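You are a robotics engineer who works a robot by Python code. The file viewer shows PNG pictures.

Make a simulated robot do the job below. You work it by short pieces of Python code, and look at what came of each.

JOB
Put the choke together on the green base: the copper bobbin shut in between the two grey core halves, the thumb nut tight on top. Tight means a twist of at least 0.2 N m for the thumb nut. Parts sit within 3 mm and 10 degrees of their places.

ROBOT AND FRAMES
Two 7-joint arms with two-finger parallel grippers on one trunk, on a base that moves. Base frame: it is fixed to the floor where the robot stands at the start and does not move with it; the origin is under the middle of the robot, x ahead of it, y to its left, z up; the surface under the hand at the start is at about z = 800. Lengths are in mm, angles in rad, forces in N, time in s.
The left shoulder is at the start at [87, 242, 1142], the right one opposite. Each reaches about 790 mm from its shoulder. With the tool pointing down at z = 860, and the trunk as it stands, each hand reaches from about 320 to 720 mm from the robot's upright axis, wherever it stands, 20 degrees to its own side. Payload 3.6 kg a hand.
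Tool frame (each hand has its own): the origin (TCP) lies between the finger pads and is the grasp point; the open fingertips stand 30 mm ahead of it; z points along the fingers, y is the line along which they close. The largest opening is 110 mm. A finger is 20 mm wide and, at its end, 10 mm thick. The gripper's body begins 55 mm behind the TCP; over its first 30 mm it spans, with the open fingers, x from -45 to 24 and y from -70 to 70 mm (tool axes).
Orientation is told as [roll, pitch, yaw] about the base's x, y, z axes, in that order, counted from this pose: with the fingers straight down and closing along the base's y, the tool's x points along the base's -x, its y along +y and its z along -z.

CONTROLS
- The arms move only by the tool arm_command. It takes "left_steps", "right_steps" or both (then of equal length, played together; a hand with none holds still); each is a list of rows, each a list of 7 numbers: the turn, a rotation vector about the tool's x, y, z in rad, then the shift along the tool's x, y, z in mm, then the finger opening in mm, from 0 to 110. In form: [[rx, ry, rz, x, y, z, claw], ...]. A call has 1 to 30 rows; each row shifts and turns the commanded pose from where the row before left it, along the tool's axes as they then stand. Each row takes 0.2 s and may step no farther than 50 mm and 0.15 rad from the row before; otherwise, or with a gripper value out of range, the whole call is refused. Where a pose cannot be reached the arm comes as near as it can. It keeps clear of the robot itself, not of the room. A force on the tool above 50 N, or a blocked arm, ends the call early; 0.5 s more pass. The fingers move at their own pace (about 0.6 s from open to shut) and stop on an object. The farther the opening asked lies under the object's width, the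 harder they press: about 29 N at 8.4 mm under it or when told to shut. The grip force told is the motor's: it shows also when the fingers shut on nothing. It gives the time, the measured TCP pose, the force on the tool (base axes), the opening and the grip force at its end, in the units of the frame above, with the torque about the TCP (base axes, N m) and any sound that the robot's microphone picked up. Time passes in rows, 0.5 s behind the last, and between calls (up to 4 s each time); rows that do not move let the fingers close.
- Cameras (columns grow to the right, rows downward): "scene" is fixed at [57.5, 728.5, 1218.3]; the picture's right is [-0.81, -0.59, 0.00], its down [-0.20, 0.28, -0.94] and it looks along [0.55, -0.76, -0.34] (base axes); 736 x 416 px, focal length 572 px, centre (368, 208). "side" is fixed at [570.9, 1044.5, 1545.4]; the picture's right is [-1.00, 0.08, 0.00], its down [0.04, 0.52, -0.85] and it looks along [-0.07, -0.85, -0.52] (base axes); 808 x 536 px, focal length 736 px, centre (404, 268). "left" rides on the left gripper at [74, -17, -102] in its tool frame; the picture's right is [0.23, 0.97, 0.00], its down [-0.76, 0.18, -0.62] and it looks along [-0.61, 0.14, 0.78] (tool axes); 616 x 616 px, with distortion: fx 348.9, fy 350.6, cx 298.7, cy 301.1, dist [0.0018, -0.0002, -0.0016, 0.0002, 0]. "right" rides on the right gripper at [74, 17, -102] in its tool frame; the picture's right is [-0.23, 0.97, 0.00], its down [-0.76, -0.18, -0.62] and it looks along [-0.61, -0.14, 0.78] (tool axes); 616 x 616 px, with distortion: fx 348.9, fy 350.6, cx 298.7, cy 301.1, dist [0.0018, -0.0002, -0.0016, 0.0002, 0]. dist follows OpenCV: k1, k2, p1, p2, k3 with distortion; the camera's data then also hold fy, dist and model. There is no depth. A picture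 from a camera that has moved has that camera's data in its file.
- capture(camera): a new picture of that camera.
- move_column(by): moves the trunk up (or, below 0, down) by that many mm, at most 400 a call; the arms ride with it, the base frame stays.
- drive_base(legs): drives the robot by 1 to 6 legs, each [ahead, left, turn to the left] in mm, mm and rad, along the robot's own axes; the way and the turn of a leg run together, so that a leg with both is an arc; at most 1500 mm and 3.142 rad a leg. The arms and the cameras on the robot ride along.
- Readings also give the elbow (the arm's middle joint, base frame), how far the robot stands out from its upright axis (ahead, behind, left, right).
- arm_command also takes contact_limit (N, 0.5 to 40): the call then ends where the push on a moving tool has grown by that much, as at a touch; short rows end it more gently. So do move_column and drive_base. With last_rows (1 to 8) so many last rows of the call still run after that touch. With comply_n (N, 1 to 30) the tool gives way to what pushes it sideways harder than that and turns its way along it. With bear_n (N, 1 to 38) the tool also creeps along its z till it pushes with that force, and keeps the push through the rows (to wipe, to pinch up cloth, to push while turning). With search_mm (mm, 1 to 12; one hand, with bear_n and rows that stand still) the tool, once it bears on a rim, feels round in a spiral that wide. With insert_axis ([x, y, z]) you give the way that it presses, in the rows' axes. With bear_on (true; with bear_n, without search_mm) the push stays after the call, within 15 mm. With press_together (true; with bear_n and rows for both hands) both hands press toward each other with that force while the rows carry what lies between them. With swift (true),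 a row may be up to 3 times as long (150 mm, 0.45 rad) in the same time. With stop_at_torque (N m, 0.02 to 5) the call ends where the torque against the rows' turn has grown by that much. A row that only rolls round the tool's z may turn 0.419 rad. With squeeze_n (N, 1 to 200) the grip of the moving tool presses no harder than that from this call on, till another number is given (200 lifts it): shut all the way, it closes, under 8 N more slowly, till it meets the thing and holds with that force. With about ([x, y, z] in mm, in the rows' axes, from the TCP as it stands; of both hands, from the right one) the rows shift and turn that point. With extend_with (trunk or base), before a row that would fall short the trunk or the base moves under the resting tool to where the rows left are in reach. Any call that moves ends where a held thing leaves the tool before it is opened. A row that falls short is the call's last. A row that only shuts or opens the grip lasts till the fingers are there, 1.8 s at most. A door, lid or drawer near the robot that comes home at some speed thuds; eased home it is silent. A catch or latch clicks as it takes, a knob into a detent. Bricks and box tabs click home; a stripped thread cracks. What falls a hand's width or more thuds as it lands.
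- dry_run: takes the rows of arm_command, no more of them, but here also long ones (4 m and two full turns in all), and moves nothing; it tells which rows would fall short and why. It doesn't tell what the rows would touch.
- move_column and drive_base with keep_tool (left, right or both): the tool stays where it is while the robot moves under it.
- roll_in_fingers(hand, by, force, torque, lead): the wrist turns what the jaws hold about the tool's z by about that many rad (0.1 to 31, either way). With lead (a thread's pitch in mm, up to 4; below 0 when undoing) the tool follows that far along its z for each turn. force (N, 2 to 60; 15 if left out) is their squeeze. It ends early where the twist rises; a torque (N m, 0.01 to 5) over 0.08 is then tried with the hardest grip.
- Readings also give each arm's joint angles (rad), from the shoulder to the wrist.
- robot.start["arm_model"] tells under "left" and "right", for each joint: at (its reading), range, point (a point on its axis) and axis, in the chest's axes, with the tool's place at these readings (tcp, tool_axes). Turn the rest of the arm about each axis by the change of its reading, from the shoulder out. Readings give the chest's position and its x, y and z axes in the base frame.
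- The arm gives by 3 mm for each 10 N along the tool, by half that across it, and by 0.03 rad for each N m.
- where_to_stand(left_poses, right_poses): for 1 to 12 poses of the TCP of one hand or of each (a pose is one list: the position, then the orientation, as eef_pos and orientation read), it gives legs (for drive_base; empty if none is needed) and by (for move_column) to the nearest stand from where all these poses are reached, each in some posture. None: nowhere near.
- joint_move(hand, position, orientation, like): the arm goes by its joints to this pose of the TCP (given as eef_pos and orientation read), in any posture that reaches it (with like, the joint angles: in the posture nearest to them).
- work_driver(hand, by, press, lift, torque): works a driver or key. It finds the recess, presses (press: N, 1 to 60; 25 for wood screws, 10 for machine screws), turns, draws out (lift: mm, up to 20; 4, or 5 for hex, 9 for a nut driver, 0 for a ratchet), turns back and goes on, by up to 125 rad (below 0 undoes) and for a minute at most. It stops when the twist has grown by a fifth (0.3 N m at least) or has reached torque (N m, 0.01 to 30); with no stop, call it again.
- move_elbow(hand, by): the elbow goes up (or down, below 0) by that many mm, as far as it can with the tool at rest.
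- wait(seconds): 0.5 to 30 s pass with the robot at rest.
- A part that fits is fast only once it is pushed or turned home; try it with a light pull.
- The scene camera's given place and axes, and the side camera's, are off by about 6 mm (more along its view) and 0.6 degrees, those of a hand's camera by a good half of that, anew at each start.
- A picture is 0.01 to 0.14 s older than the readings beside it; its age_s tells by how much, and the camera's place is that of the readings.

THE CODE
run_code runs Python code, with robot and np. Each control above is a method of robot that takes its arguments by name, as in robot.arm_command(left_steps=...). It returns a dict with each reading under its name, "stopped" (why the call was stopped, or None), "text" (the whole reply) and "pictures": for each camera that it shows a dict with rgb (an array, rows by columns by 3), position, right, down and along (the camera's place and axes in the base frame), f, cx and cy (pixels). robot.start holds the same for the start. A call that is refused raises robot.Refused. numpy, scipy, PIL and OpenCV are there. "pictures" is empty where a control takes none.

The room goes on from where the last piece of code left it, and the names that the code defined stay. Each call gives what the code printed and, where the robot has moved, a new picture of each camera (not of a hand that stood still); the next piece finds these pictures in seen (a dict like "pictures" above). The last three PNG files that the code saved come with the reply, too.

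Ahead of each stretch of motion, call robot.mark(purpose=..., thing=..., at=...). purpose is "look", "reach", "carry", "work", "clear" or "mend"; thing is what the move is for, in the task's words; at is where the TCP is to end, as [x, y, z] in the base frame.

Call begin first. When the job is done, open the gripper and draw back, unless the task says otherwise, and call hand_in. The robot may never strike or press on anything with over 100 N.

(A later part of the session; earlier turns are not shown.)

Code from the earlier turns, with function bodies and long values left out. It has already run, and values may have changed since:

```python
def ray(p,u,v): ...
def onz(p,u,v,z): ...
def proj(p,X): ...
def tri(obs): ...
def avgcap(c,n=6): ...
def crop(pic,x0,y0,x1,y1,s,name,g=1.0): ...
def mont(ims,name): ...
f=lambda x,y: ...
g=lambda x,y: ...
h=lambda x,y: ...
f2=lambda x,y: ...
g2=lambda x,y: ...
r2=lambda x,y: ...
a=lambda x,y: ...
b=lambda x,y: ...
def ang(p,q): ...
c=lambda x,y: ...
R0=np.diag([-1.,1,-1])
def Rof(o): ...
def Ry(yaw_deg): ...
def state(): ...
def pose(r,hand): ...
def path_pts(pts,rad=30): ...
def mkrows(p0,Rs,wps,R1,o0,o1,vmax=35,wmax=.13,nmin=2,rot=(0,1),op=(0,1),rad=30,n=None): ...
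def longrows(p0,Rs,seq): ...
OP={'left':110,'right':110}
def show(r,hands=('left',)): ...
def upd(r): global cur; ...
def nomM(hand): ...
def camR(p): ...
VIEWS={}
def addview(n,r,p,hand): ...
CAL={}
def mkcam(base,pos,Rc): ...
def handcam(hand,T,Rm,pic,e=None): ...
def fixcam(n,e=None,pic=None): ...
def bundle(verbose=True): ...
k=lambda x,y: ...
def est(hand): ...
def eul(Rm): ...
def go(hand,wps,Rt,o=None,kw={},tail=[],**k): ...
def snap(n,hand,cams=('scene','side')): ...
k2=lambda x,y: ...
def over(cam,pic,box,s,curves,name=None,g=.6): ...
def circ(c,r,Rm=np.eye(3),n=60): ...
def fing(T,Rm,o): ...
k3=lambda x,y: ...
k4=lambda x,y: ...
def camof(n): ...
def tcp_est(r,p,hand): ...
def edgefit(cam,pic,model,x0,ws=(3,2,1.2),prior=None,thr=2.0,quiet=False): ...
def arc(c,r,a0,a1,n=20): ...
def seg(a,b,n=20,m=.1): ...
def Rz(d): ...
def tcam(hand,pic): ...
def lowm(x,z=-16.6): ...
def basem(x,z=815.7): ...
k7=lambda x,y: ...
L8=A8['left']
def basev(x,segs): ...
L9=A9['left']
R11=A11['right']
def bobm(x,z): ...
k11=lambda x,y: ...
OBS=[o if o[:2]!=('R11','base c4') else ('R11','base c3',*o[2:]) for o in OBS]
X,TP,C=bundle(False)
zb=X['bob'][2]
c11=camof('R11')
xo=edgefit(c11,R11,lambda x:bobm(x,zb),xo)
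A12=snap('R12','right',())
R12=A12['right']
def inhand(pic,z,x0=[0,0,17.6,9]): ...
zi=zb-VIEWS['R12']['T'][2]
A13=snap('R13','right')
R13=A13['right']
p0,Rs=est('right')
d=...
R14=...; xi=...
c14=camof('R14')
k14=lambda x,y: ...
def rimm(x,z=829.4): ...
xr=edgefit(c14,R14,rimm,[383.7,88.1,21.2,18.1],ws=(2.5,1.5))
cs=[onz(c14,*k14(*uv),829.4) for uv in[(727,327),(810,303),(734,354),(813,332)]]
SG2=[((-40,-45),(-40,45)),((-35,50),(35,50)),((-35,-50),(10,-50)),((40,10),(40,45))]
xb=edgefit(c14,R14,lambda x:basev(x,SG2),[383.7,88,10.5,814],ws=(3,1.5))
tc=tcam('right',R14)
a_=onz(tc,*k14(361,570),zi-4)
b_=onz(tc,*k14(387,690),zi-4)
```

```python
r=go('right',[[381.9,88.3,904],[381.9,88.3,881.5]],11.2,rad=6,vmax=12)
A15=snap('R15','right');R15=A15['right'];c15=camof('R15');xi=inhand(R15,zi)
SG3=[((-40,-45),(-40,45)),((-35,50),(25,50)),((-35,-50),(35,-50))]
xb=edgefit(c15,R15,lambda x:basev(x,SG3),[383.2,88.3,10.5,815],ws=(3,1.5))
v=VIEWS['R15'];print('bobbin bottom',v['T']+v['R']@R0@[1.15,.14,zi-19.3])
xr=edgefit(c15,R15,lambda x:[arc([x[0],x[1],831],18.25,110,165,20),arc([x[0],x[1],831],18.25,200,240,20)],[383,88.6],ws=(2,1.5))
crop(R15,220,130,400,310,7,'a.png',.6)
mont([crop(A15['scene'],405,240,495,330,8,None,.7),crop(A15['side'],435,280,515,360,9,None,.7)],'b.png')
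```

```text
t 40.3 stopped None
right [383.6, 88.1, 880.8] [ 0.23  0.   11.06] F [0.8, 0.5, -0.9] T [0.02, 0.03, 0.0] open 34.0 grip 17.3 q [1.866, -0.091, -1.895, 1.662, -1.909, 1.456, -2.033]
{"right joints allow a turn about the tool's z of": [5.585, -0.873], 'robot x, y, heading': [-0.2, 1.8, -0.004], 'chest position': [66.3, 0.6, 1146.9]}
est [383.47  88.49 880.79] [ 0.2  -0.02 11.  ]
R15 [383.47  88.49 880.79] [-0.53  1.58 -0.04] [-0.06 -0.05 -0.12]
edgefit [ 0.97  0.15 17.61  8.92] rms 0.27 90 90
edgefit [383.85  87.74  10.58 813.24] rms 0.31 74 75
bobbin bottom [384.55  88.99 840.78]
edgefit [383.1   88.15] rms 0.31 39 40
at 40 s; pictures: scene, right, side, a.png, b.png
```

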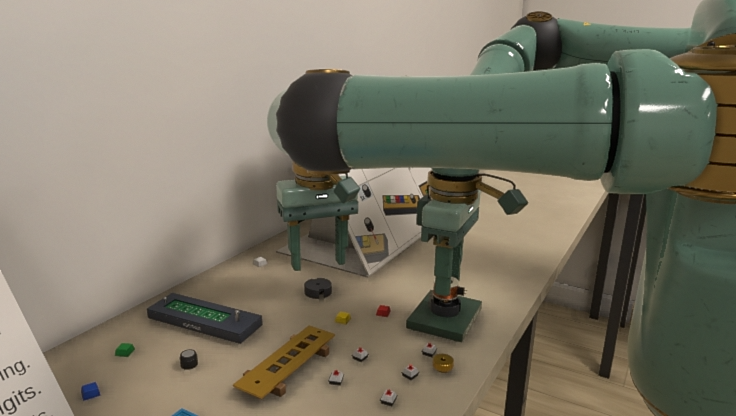

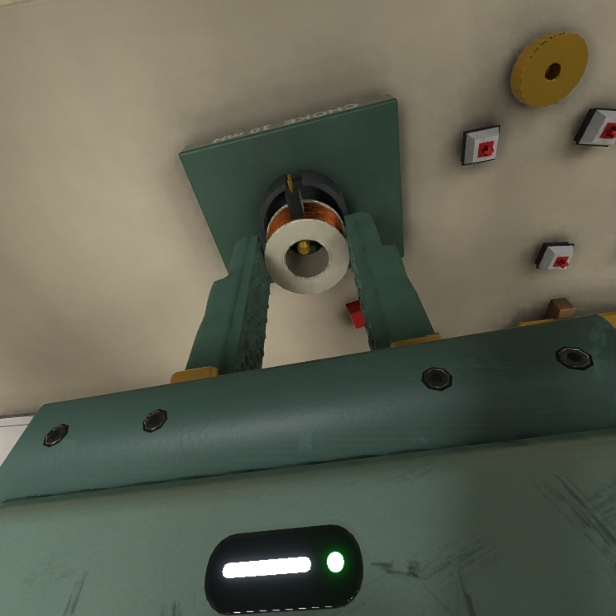

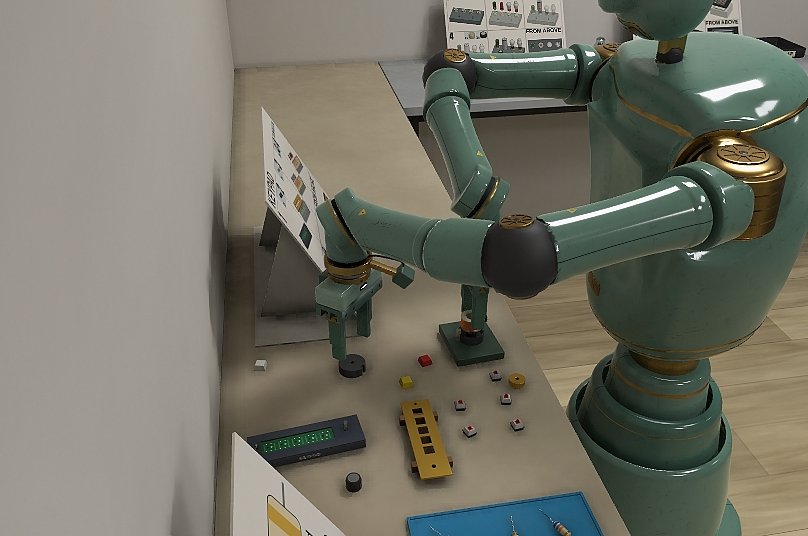

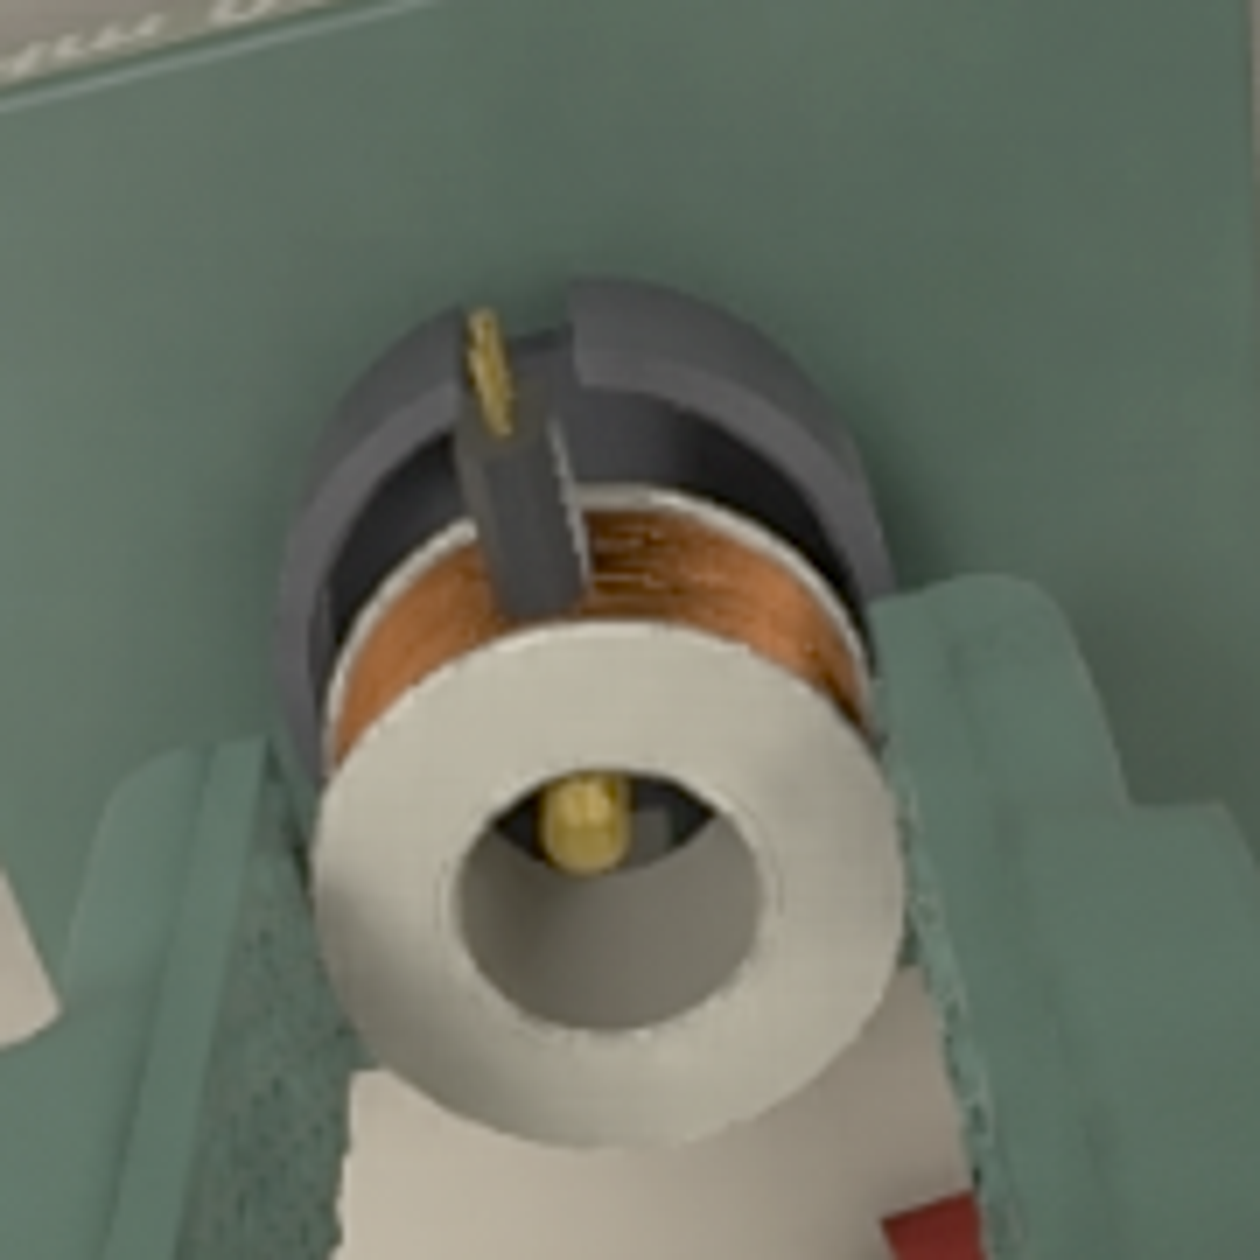

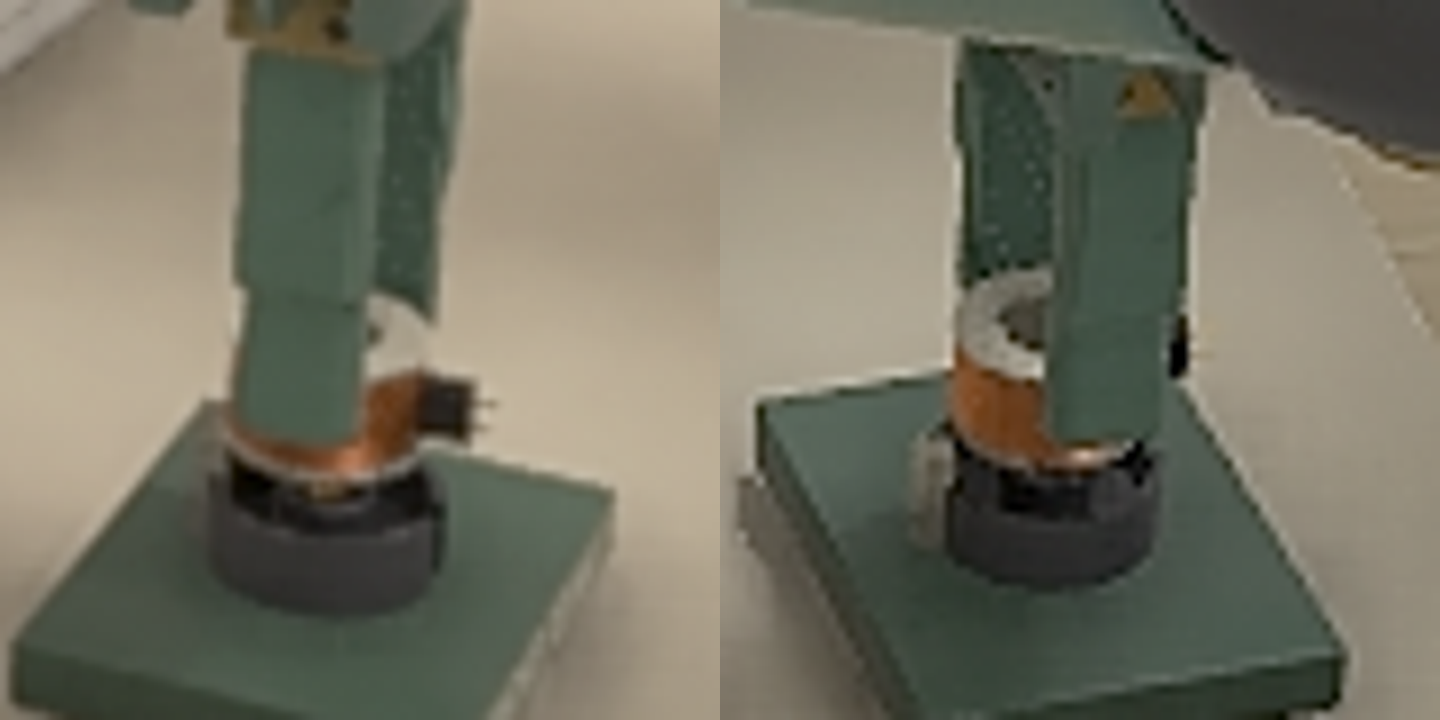

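```python
print(onz(c15,220+586/7-.5,130+838/7-.5,853.5))
r=go('right',[[382.75,87.6,879],[382.75,87.6,858]],11.0,rad=1,rot=(0,.1),n=14,kw=dict(contact_limit=4))
A16=snap('R16','right');R16=A16['right'];c16=camof('R16');xi=inhand(R16,zi)
xb=edgefit(c16,R16,lambda x:basev(x,SG3),[383.5,88.,10.5,814],ws=(4,2,1.5))
v=VIEWS['R16'];print('bobbin bottom',v['T']+v['R']@R0@[1.15,.14,zi-19.3])
crop(R16,220,150,400,330,7,'a.png',.6)
mont([crop(A16['scene'],405,250,495,340,8,None,.7),crop(A16['side'],435,290,515,370,9,None,.7)],'b.png')
```

```text
[383.61  87.72 853.5 ]
t 43.5 stopped stopped in row 13 (right hand): the force on the tool changed by as much as was asked; the commanded pose now lies on the row's line, as far along as the tool got
right [381.8, 87.3, 863.1] [ 0.23  0.   11.06] F [-0.2, -0.2, -0.3] T [0.02, -0.02, -0.01] open 34.0 grip 17.0 q [1.827, -0.098, -1.925, 1.649, -1.934, 1.424, -2.016]
{"right joints allow a turn about the tool's z of": [5.411, -1.047], 'robot x, y, heading': [-0.2, 1.8, -0.004], 'chest position': [66.2, 0.5, 1146.9], 'stopped in row 13 (right hand)': "the force on the tool changed by as much as was asked; the commanded pose now lies on the row's line, as far along as the tool got"}
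est [381.82  87.58 862.79] [ 0.19 -0.01 11.04]
R16 [381.82  87.58 862.79] [ 0.06  1.13 -1.24] [-0.06 -0.04 -0.03]
edgefit [ 1.01  0.15 17.64  8.94] rms 0.32 88 90
edgefit [383.19  88.37  10.68 815.46] rms 0.26 68 75
bobbin bottom [382.9   88.08 822.78]
at 43 s; pictures: scene, right, side, a.png, b.png
```

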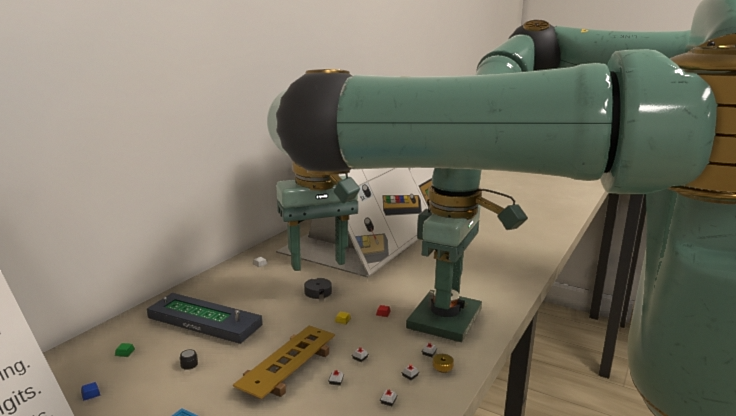

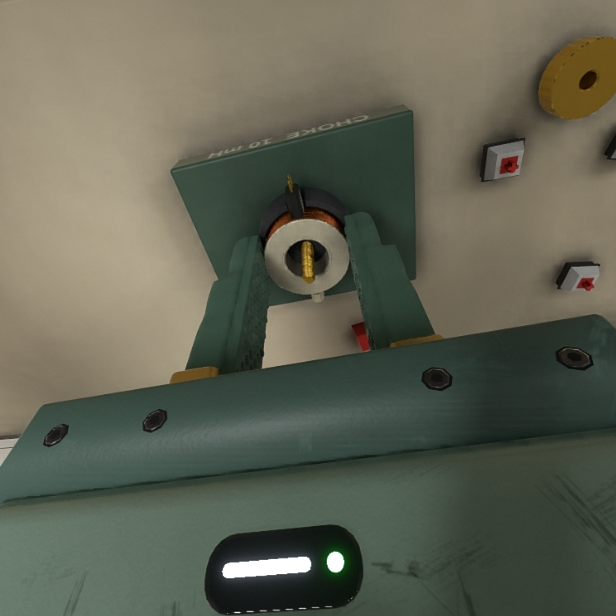

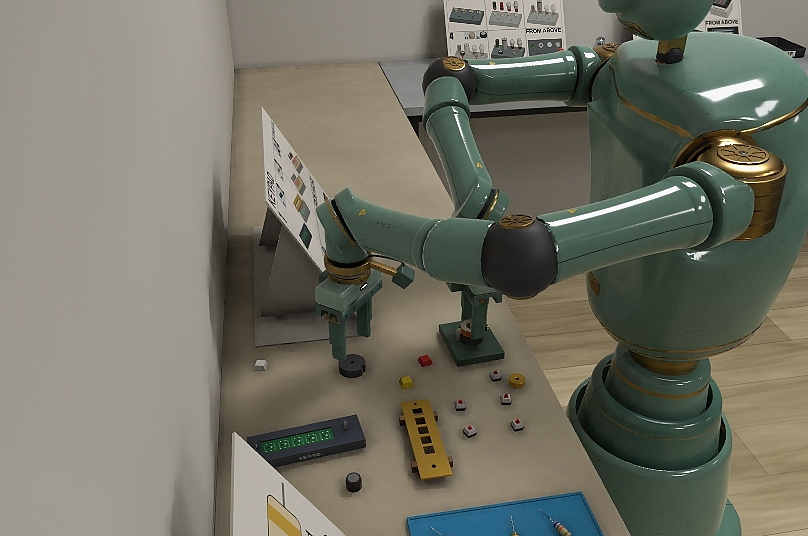

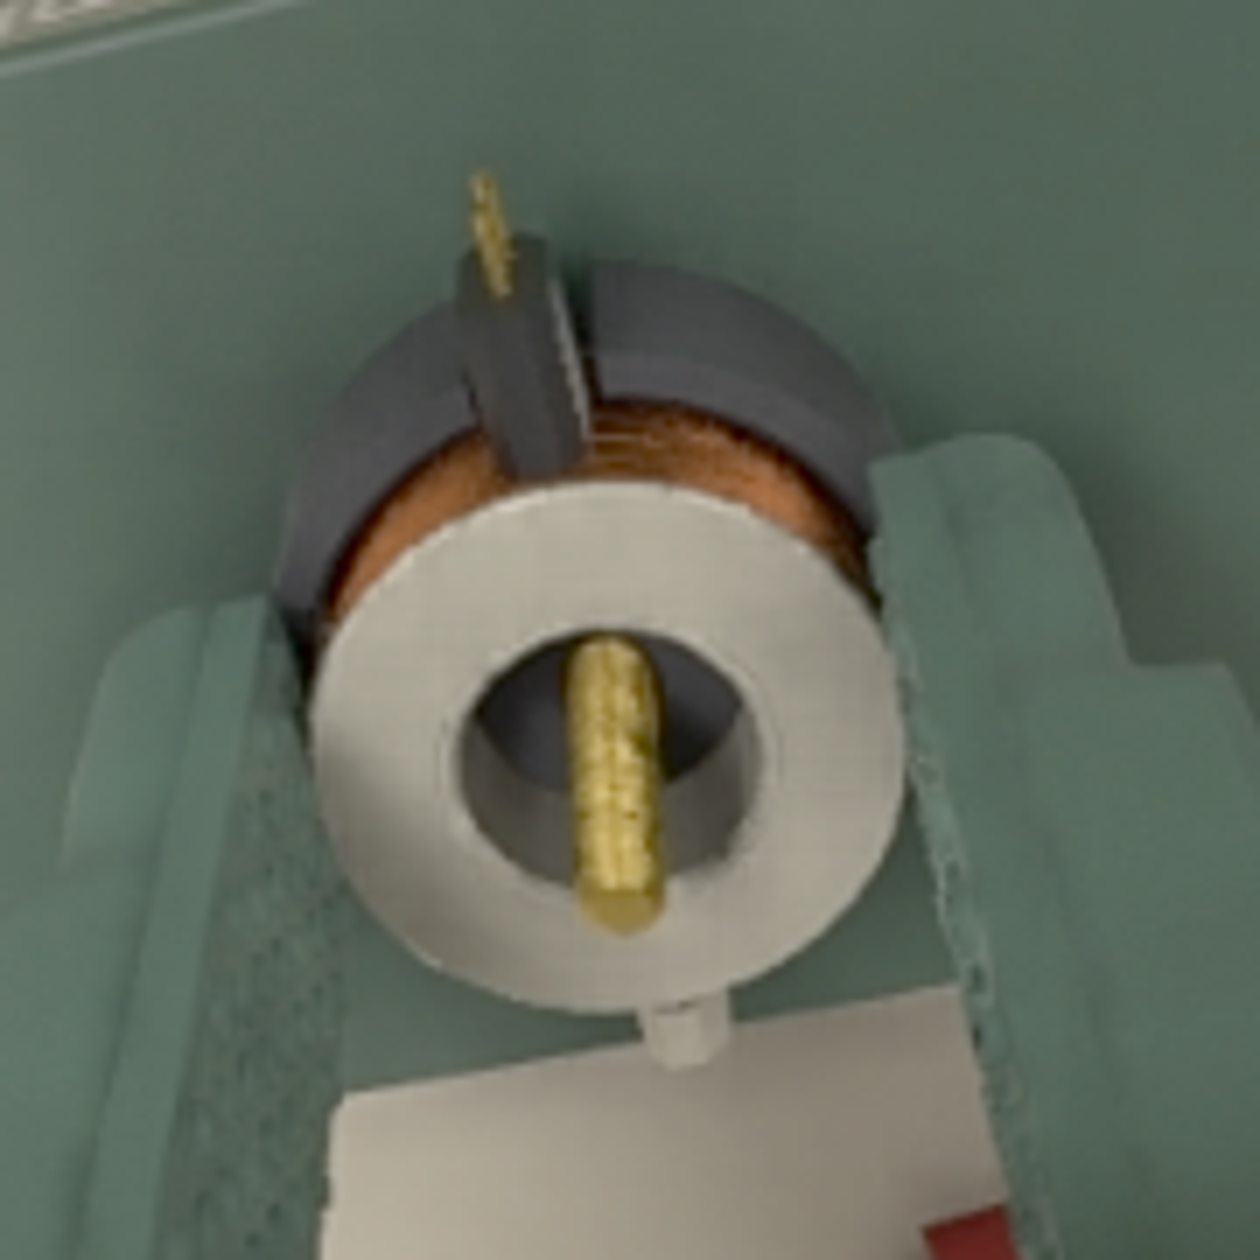

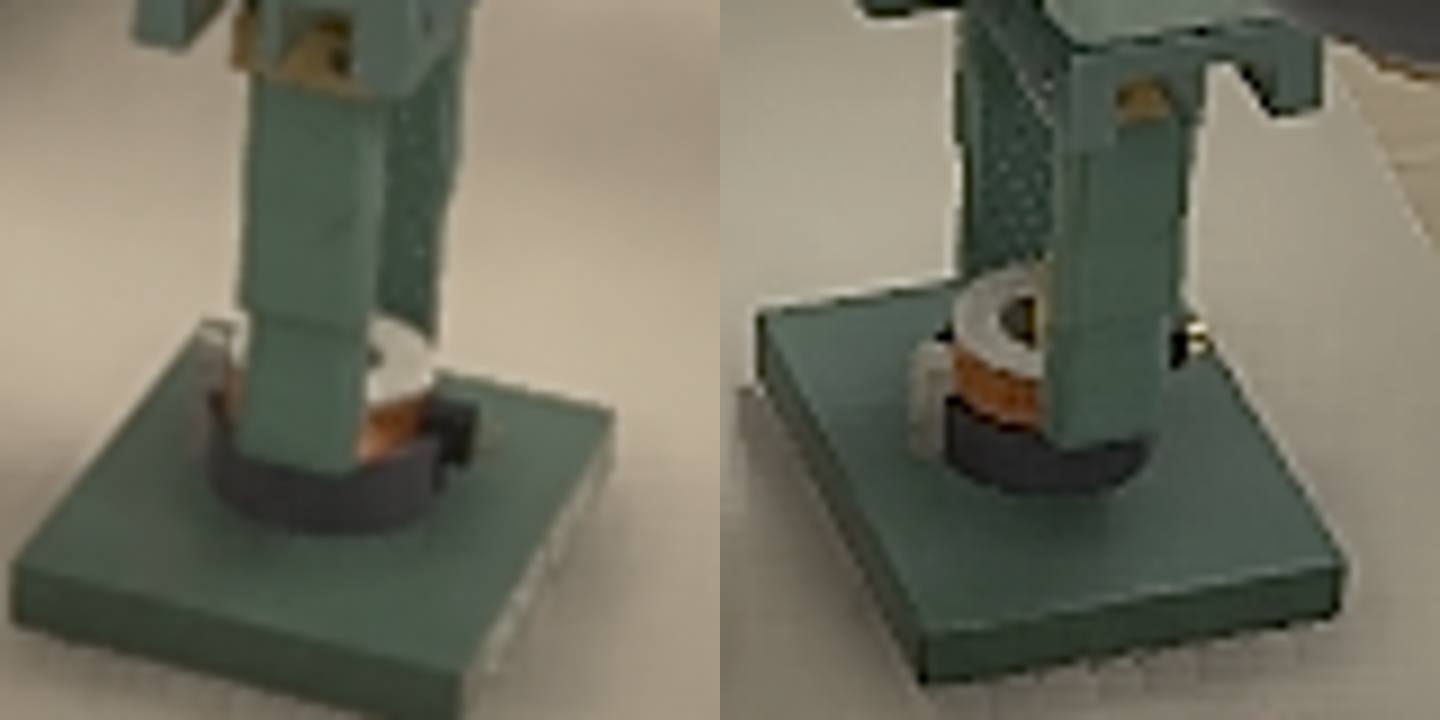

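```python
robot.mark(purpose='clear',thing='copper bobbin',at=[400,-130,930])
r=upd(robot.arm_command(right_steps=[[0,0,0,0,0,0.5,0],[0,0,0,0,0,0,52]]));OP['right']=52;show(r,('right',))
r=go('right',[[382.5,88,908],[400,-130,930]],0,rad=22,rot=(.3,1),vmax=35)
A17=snap('L17','left');L17=A17['left'];c17=camof('L17')
def upm(x,z):
    cx,cy,yw,ro=x
    return [c@Rz(yw).T+[cx,cy,z] for c in [arc([0,0,0],ro,14,85,25),arc([0,0,0],ro,-85,-14,25),arc([0,0,-14.3],ro,125,166),arc([0,0,-14.3],ro,-166,-130)]]
xu=edgefit(c17,L17,lambda x:upm([x[0],x[1],-34,x[2]],814.5),[578.8,134.8,21.2])
im=over(c17,L17,(235,150,355,270),8,[(c,'yellow') for c in upm([xu[0],xu[1],-34,xu[2]],814.5)],'a.png')
mont([crop(A17['scene'],405,250,495,340,8,None,.7),crop(A17['side'],435,290,515,370,9,None,.7)],'b.png')
assert np.hypot(xu[0]-578.8,xu[1]-134.8)<2
robot.mark(purpose='reach',thing='upper grey core half',at=[578.8,134.8,832])
r=go('left',[[xu[0],xu[1],855],[xu[0],xu[1],832.2]],-34,52,vmax=14,rad=6)
r=upd(robot.arm_command(left_steps=[[0,0,0,0,0,0,0]]*2,squeeze_n=20));OP['left']=0;show(r)
A18=snap('L18','left');L18=A18['left']
crop(L18,200,190,380,340,7,'c.png',.55)
```

```text
t 44.1 stopped None
right [382.6, 88.3, 861.3] [ 0.23  0.   11.06] F [0.6, -0.4, 0.2] T [0.01, -0.04, -0.01] open 52.2 grip 0.1 q [1.826, -0.101, -1.925, 1.644, -1.934, 1.424, -2.018]
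{"right joints allow a turn about the tool's z of": [5.411, -1.047], 'robot x, y, heading': [-0.2, 1.8, -0.004], 'chest position': [66.3, 0.5, 1146.9]}
t 46.6 stopped None
right [400.5, -131.0, 929.7] [-0.17  0.29  0.29] F [0.6, 0.3, 0.8] T [-0.01, 0.01, -0.02] open 52.2 grip 0.1 q [2.07, 0.611, -1.997, 2.164, -1.909, 1.464, -2.086]
{"right joints allow a turn about the tool's z of": [5.76, -0.873], 'robot x, y, heading': [-0.2, 1.8, -0.004], 'chest position': [66.2, 0.3, 1146.9]}
est [ 400.4  -130.91  929.61] [-0.15  0.17  0.27]
L17 [578.15 134.39 876.11] [0.6  0.36 0.02] [ 0.06 -0.02  0.06]
edgefit [579.44 134.68  21.12] rms 0.14 88 90
t 48.1 stopped None
left [580.2, 134.3, 833.1] [  0.06   0.   -34.21] F [0.3, -0.5, 0.2] T [0.02, 0.0, -0.01] open 52.0 grip 0.1 q [1.614, 0.391, -1.731, 1.267, 1.972, -1.58, 0.766]
{"left joints allow a turn about the tool's z of": [3.84, -2.618], 'robot x, y, heading': [-0.2, 1.8, -0.004], 'chest position': [66.2, 0.4, 1146.9]}
est [580.23 134.53 832.61] [  0.03  -0.03 -34.16]
t 49.7 stopped None
left [580.4, 134.5, 832.9] [  0.11   0.11 -34.09] F [-0.4, -0.7, 0.4] T [0.01, -0.03, -0.02] open 41.1 grip 17.4 q [1.614, 0.391, -1.731, 1.264, 1.976, -1.583, 0.764]
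{"left joints allow a turn about the tool's z of": [3.84, -2.618], 'robot x, y, heading': [-0.2, 1.8, -0.004], 'chest position': [66.3, 0.4, 1146.9]}
L18 [580.45 134.76 832.43] [ 0.19  1.02 -1.89] [-0.17  0.03  0.02]
at 50 s; pictures: scene, right, left, side, a.png, b.png, c.png
```

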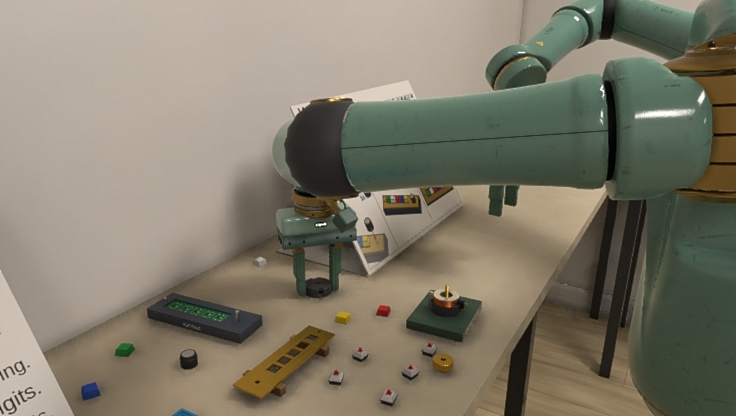

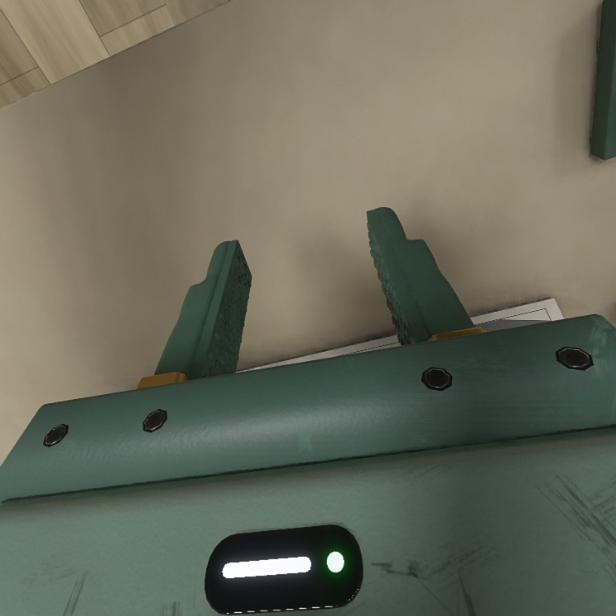

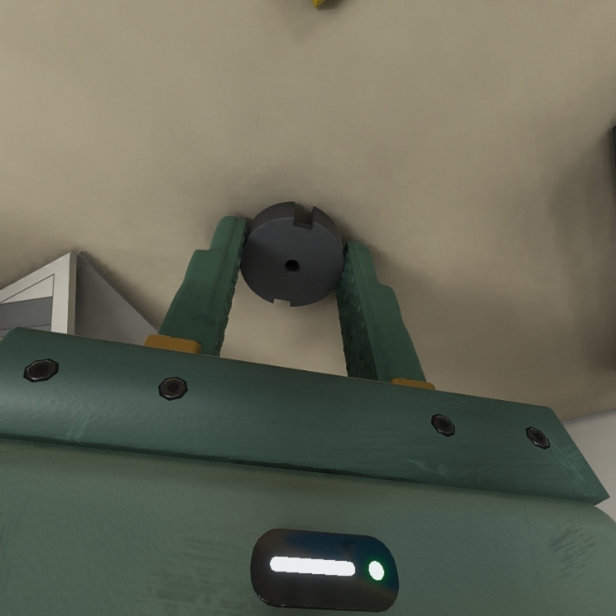

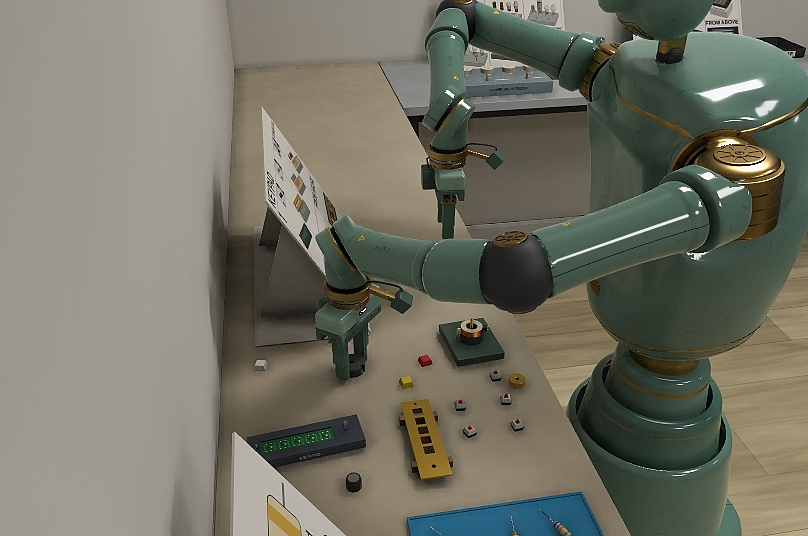

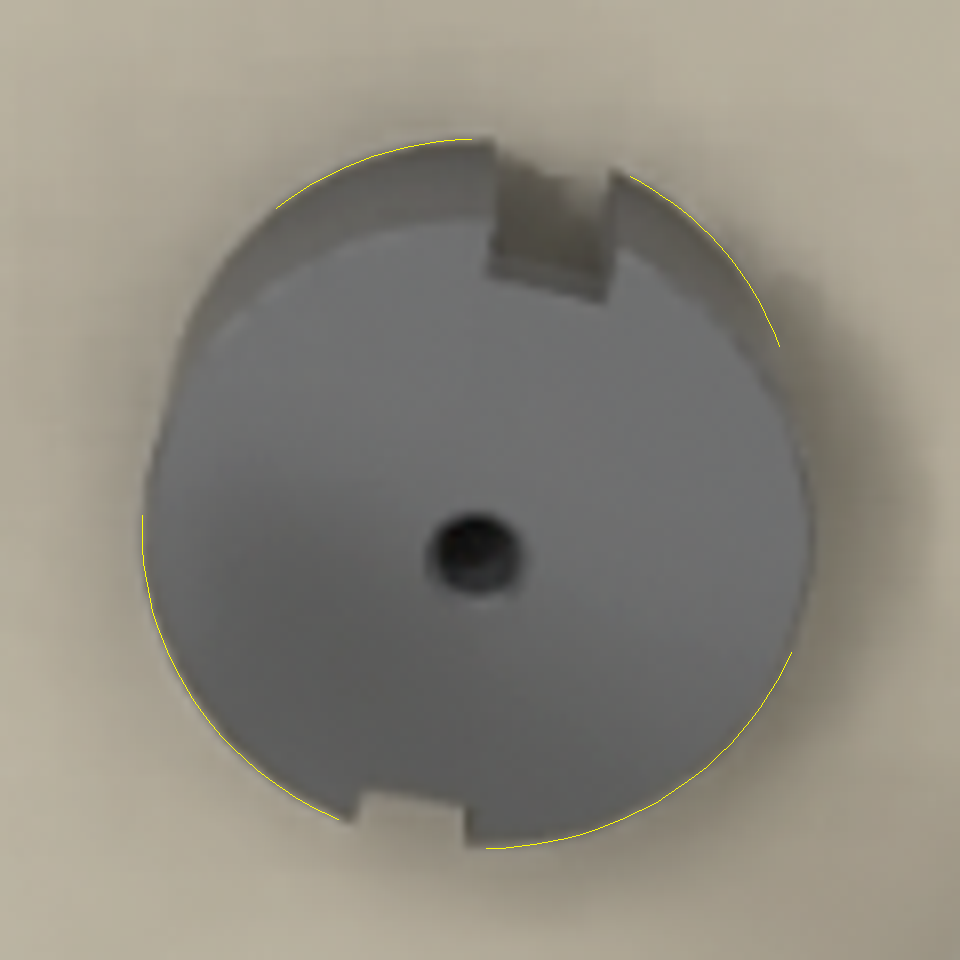

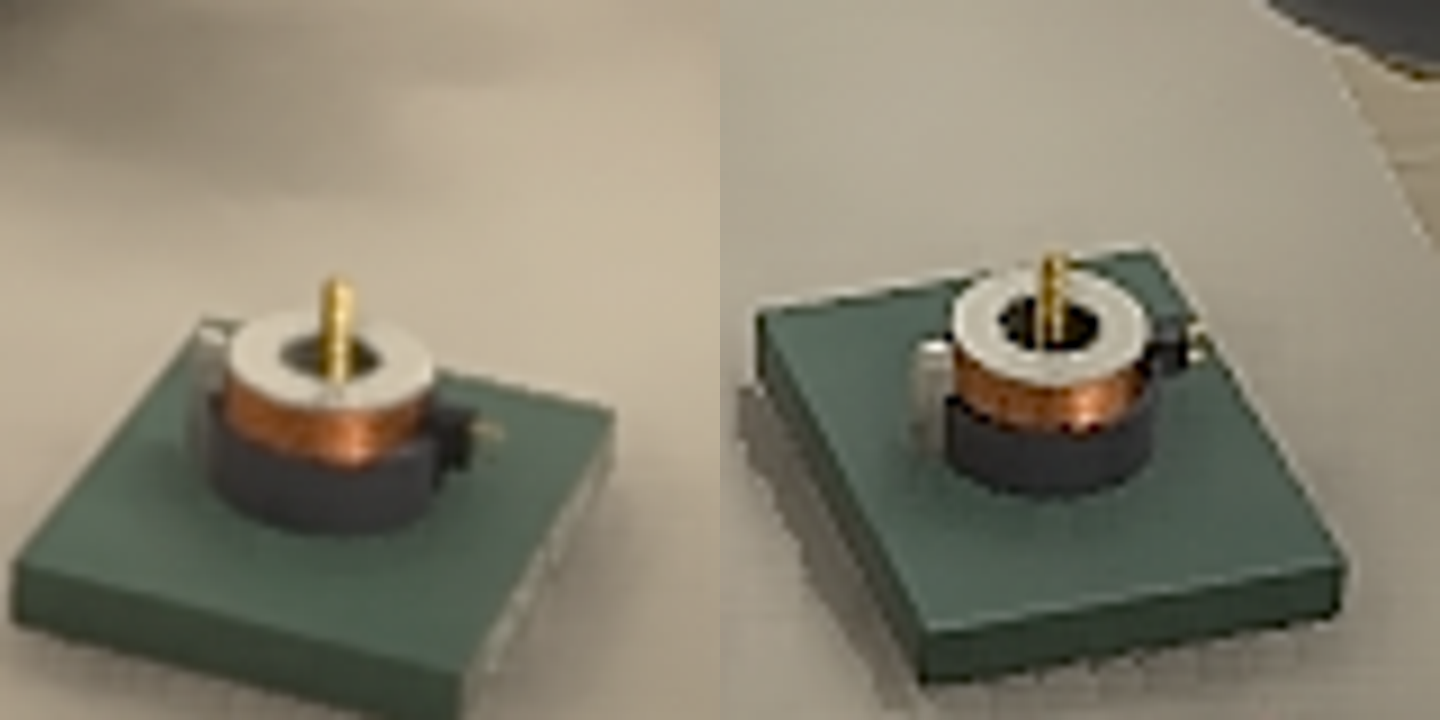

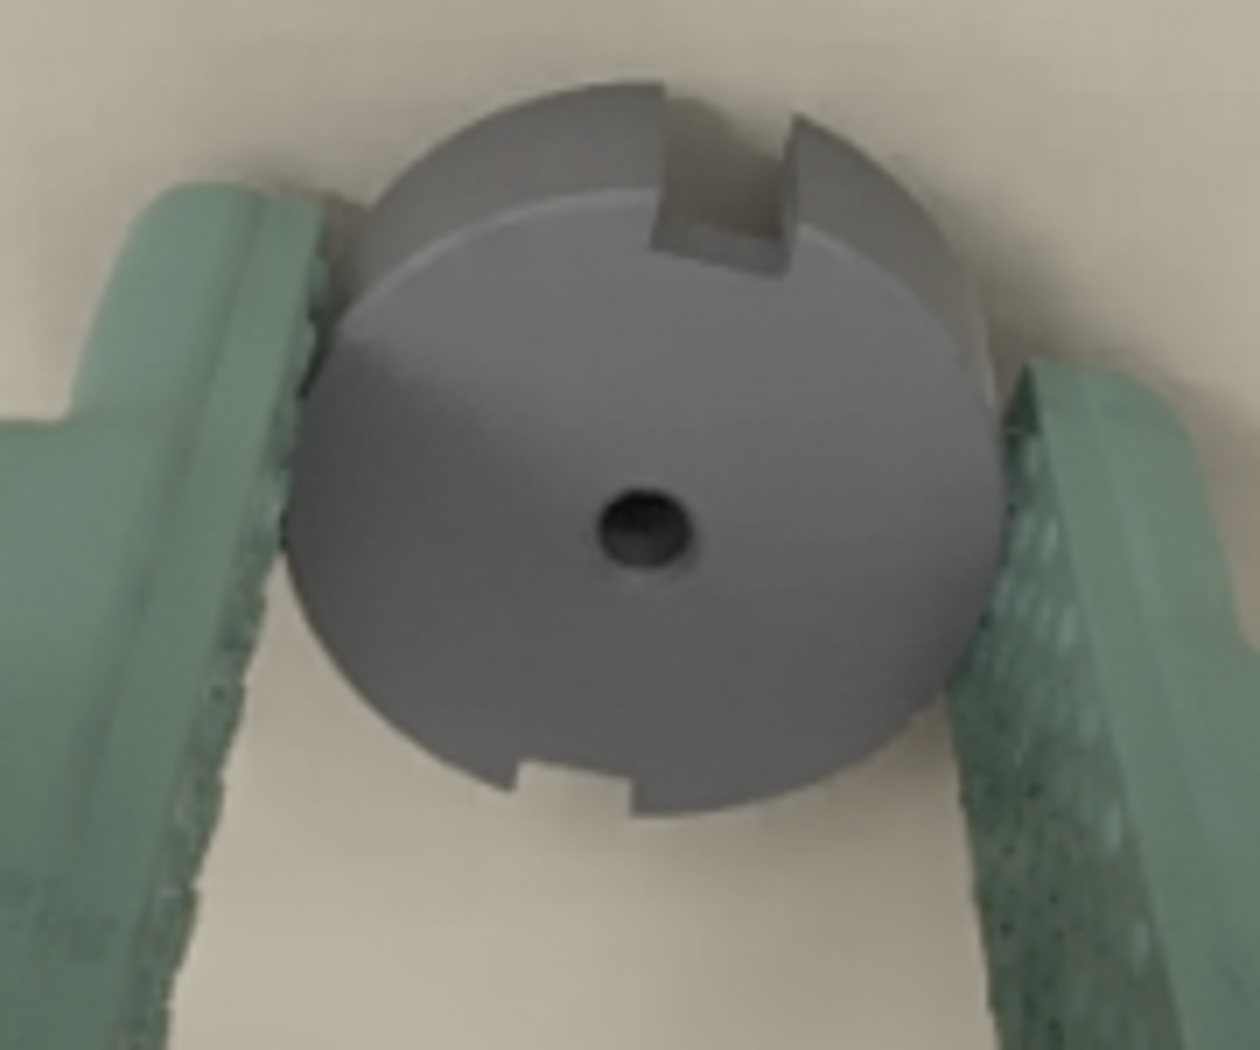

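```python
robot.mark(purpose='carry',thing='upper grey core half',at=[384.3,88.5,861])
r=go('left',[[579,135,866],[450,103,897],[384.3,88.5,899],[384.3,88.5,891]],10.6,rad=28,vmax=17,rot=(.25,.92))
A19=snap('L19','left');L19=A19['left'];c19=camof('L19')
def upin(pic):
    return edgefit(tcam('left',pic),pic,lambda x:[c+x for c in [arc([0,0,0],21.15,14,70,25),arc([0,0,0],21.15,-70,-14,25),arc([0,0,-14.3],21.15,125,166),arc([0,0,-14.3],21.15,-166,-130)]],[-.5,0,-17.5],ws=(3,1.5))
xi=upin(L19);upin(L18);xi8=upin(L8);xi9=upin(L9)
SG=[((-40,-45),(-40,45)),((-35,50),(18,50)),((-35,-50),(30,-50))]
def rel(n,xi):
    v=VIEWS[n];xb=edgefit(camof(n),v['pic'],lambda x:basev(x,SG),[383.8,88.3,10.5,814],ws=(4,2,1.5),quiet=True)
    pb=v['T']+v['R']@R0@(xi-[0,0,14.3]);print(n,'base',xb,'part bottom',pb,'part-base',pb-xb[[0,1,3]]);return pb-xb[[0,1,3]]
rel('L8',xi8);d9=rel('L9',xi9);d19=rel('L19',xi)
crop(L19,200,150,380,330,7,'a.png',.55)
mont([crop(A19['scene'],405,240,495,330,8,None,.7),crop(A19['side'],435,280,515,360,9,None,.7)],'b.png')
```

```text
t 53.9 stopped None
left [385.1, 87.2, 889.5] [-0.34  0.17 10.6 ] F [0.5, -0.6, -0.5] T [0.0, 0.01, 0.01] open 41.1 grip 17.5 q [1.902, 0.483, -1.941, 2.143, 1.941, -1.473, 2.255]
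{"left joints allow a turn about the tool's z of": [5.76, -1.222], 'robot x, y, heading': [-0.2, 1.8, -0.004], 'chest position': [66.2, 0.4, 1146.9]}
est [384.79  87.35 889.36] [-0.31  0.12 10.65]
L19 [384.79  87.35 889.36] [-1.24  0.59 -0.54] [ 0.08 -0.09  0.1 ]
edgefit [  0.23   0.1  -17.87] rms 0.29 88 90
edgefit [  0.23   0.07 -17.89] rms 0.21 90 90
edgefit [ -0.15  -0.   -16.82] rms 0.19 90 90
edgefit [ -0.14  -0.   -16.91] rms 0.43 79 90
L8 base [384.21  88.86  10.68 813.28] part bottom [384.6   88.62 858.05] part-base [ 0.39 -0.24 44.77]
L9 base [384.49  88.01  10.61 814.72] part bottom [384.68  88.44 816.87] part-base [0.18 0.42 2.16]
L19 base [385.    87.32  10.62 812.68] part bottom [384.96  87.3  857.19] part-base [-0.04 -0.01 44.51]
at 54 s; pictures: scene, left, side, a.png, b.png
```

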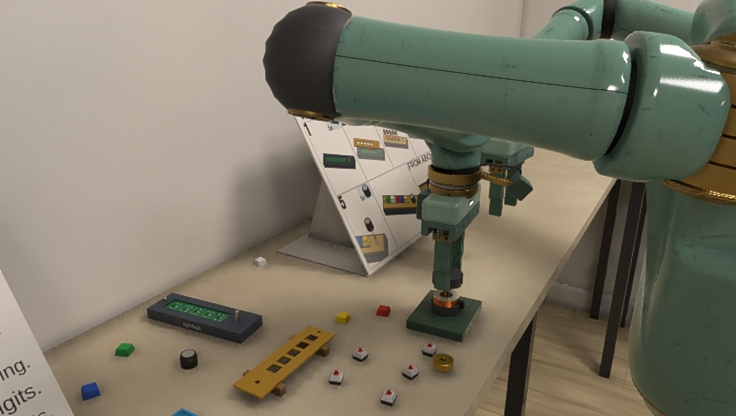

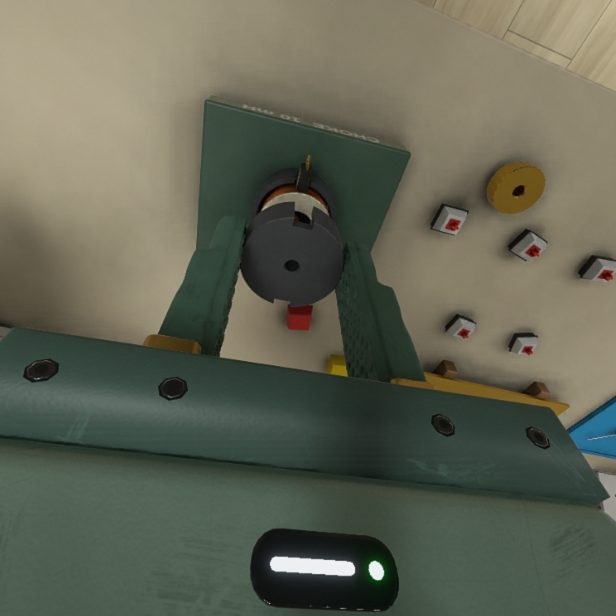

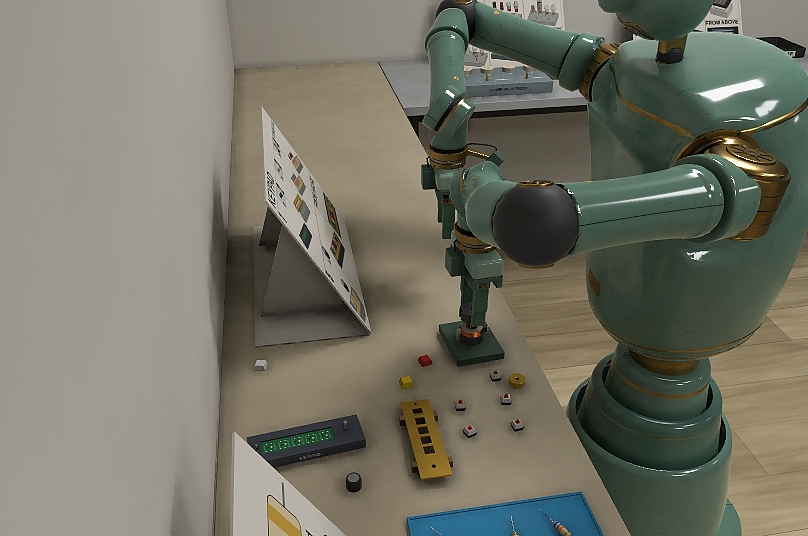

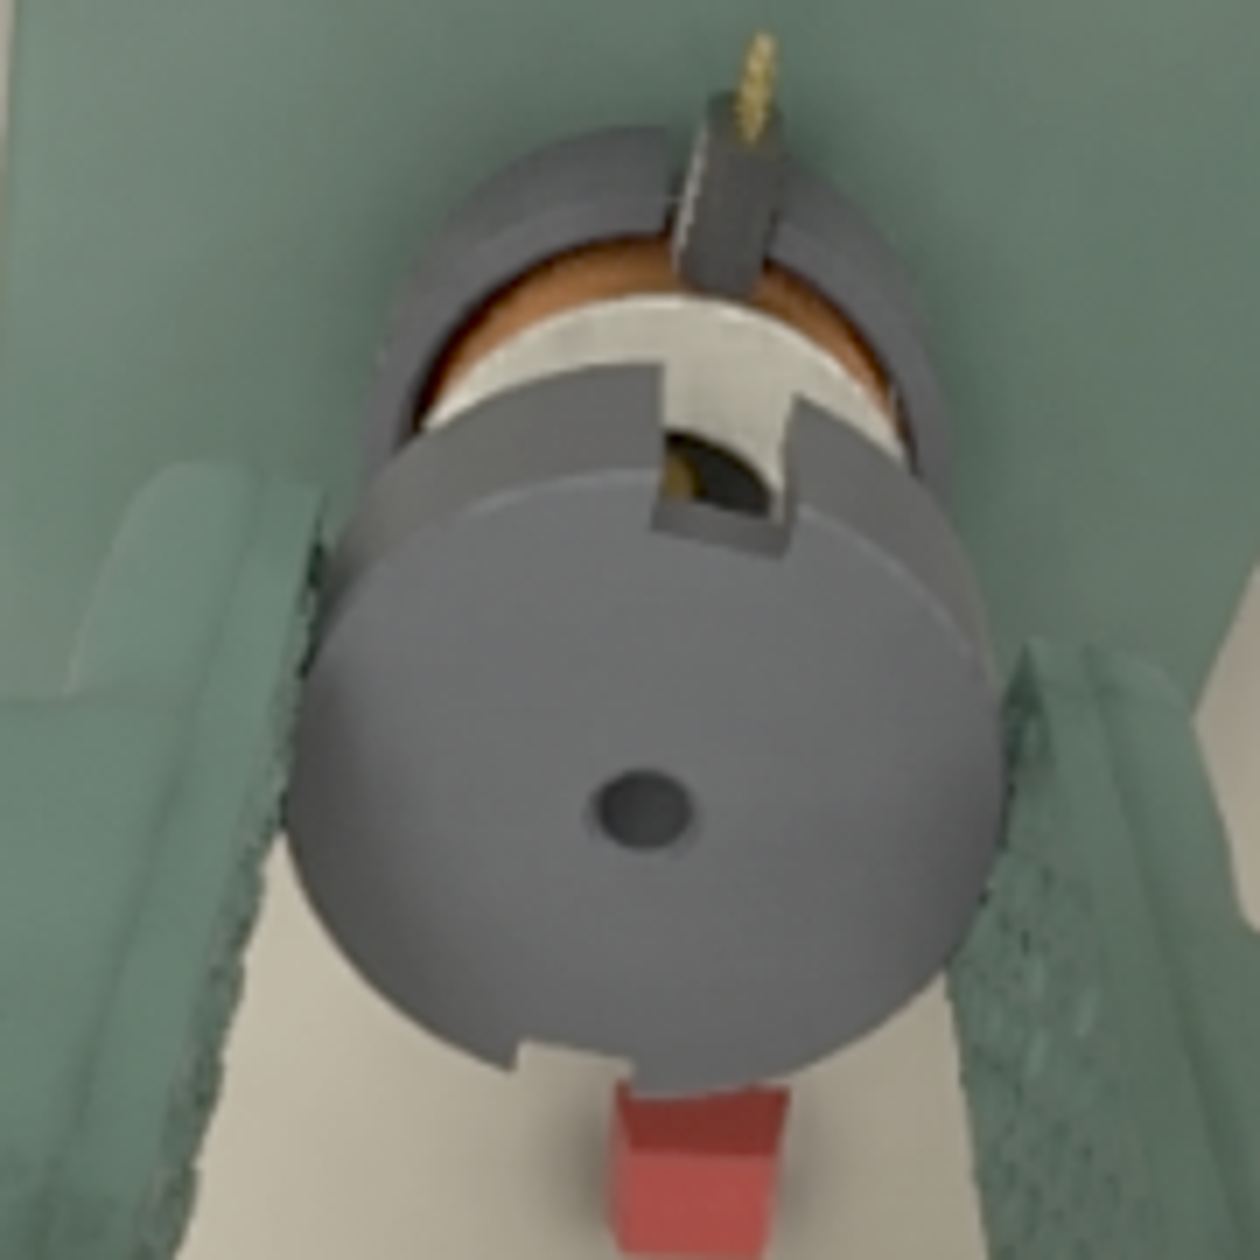

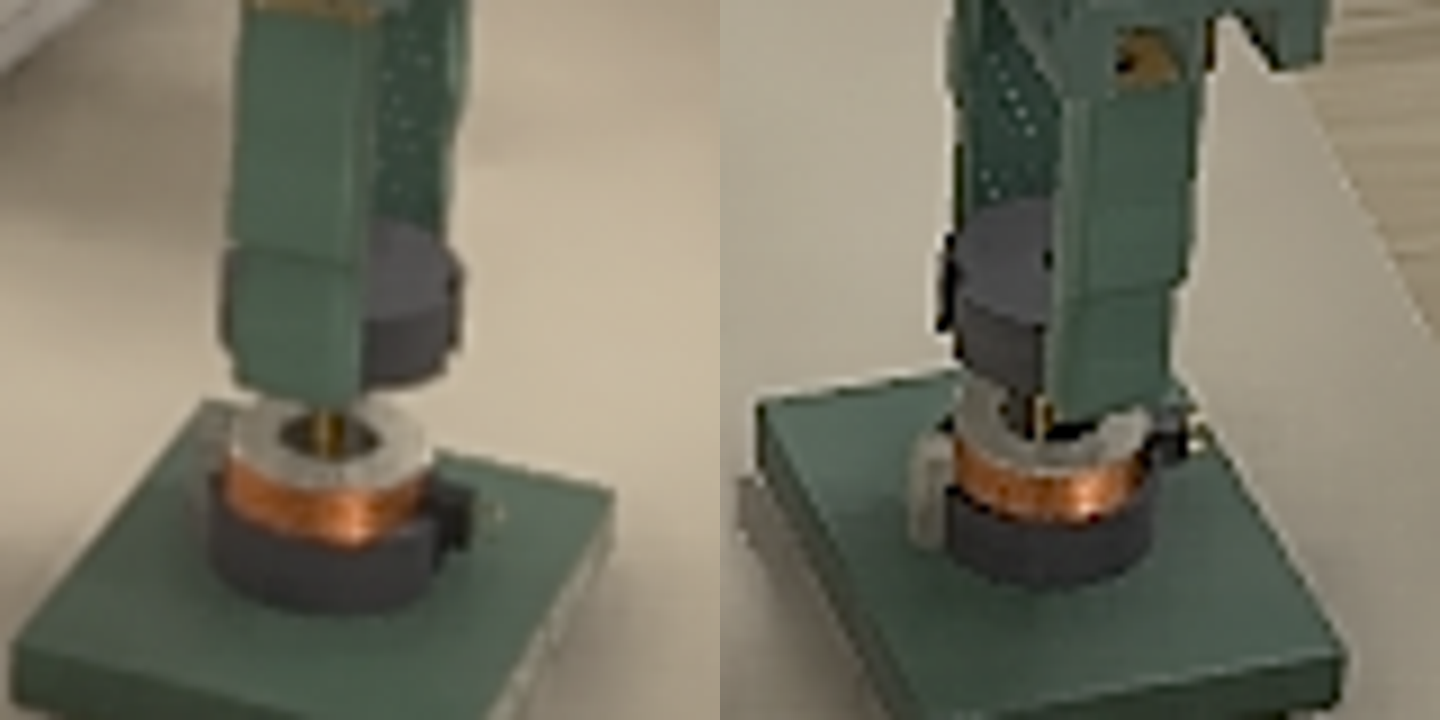

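```python
r=go('left',[[384.85,87.55,886],[384.85,87.55,858.5]],10.6,rad=2,rot=(0,.1),n=16,kw=dict(contact_limit=5))
A20=snap('L20','left');L20=A20['left'];xi=upin(L20);rel('L20',xi)
crop(L20,200,160,380,330,7,'a.png',.55)
mont([crop(A20['scene'],405,250,495,340,8,None,.7),crop(A20['side'],435,290,515,370,9,None,.7)],'b.png')
crop(L20,430,150,616,320,6,'c.png',.8)
```

```text
t 57.3 stopped stopped in row 15 (left hand): the force on the tool changed by as much as was asked; the commanded pose now lies on the row's line, as far along as the tool got
left [383.7, 87.7, 864.0] [-0.17 -0.17 10.54] F [-2.6, -0.4, -0.7] T [0.01, 0.07, 0.01] open 41.1 grip 17.6 q [1.841, 0.469, -1.972, 2.119, 1.854, -1.449, 2.26]
{"left joints allow a turn about the tool's z of": [5.411, -0.873], 'robot x, y, heading': [-0.2, 1.8, -0.004], 'chest position': [66.0, 0.4, 1146.9], 'stopped in row 15 (left hand)': "the force on the tool changed by as much as was asked; the commanded pose now lies on the row's line, as far along as the tool got"}
est [383.67  87.57 863.87] [-0.12 -0.26 10.59]
L20 [383.67  87.57 863.87] [-0.12 -0.51 -0.5 ] [ 0.14 -0.15  0.1 ]
edgefit [  0.33   0.11 -18.06] rms 0.54 85 90
L20 base [383.63  87.54  10.57 814.88] part bottom [384.13  87.7  831.52] part-base [ 0.5   0.16 16.64]
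at 57 s; pictures: scene, left, side, a.png, b.png, c.png
```

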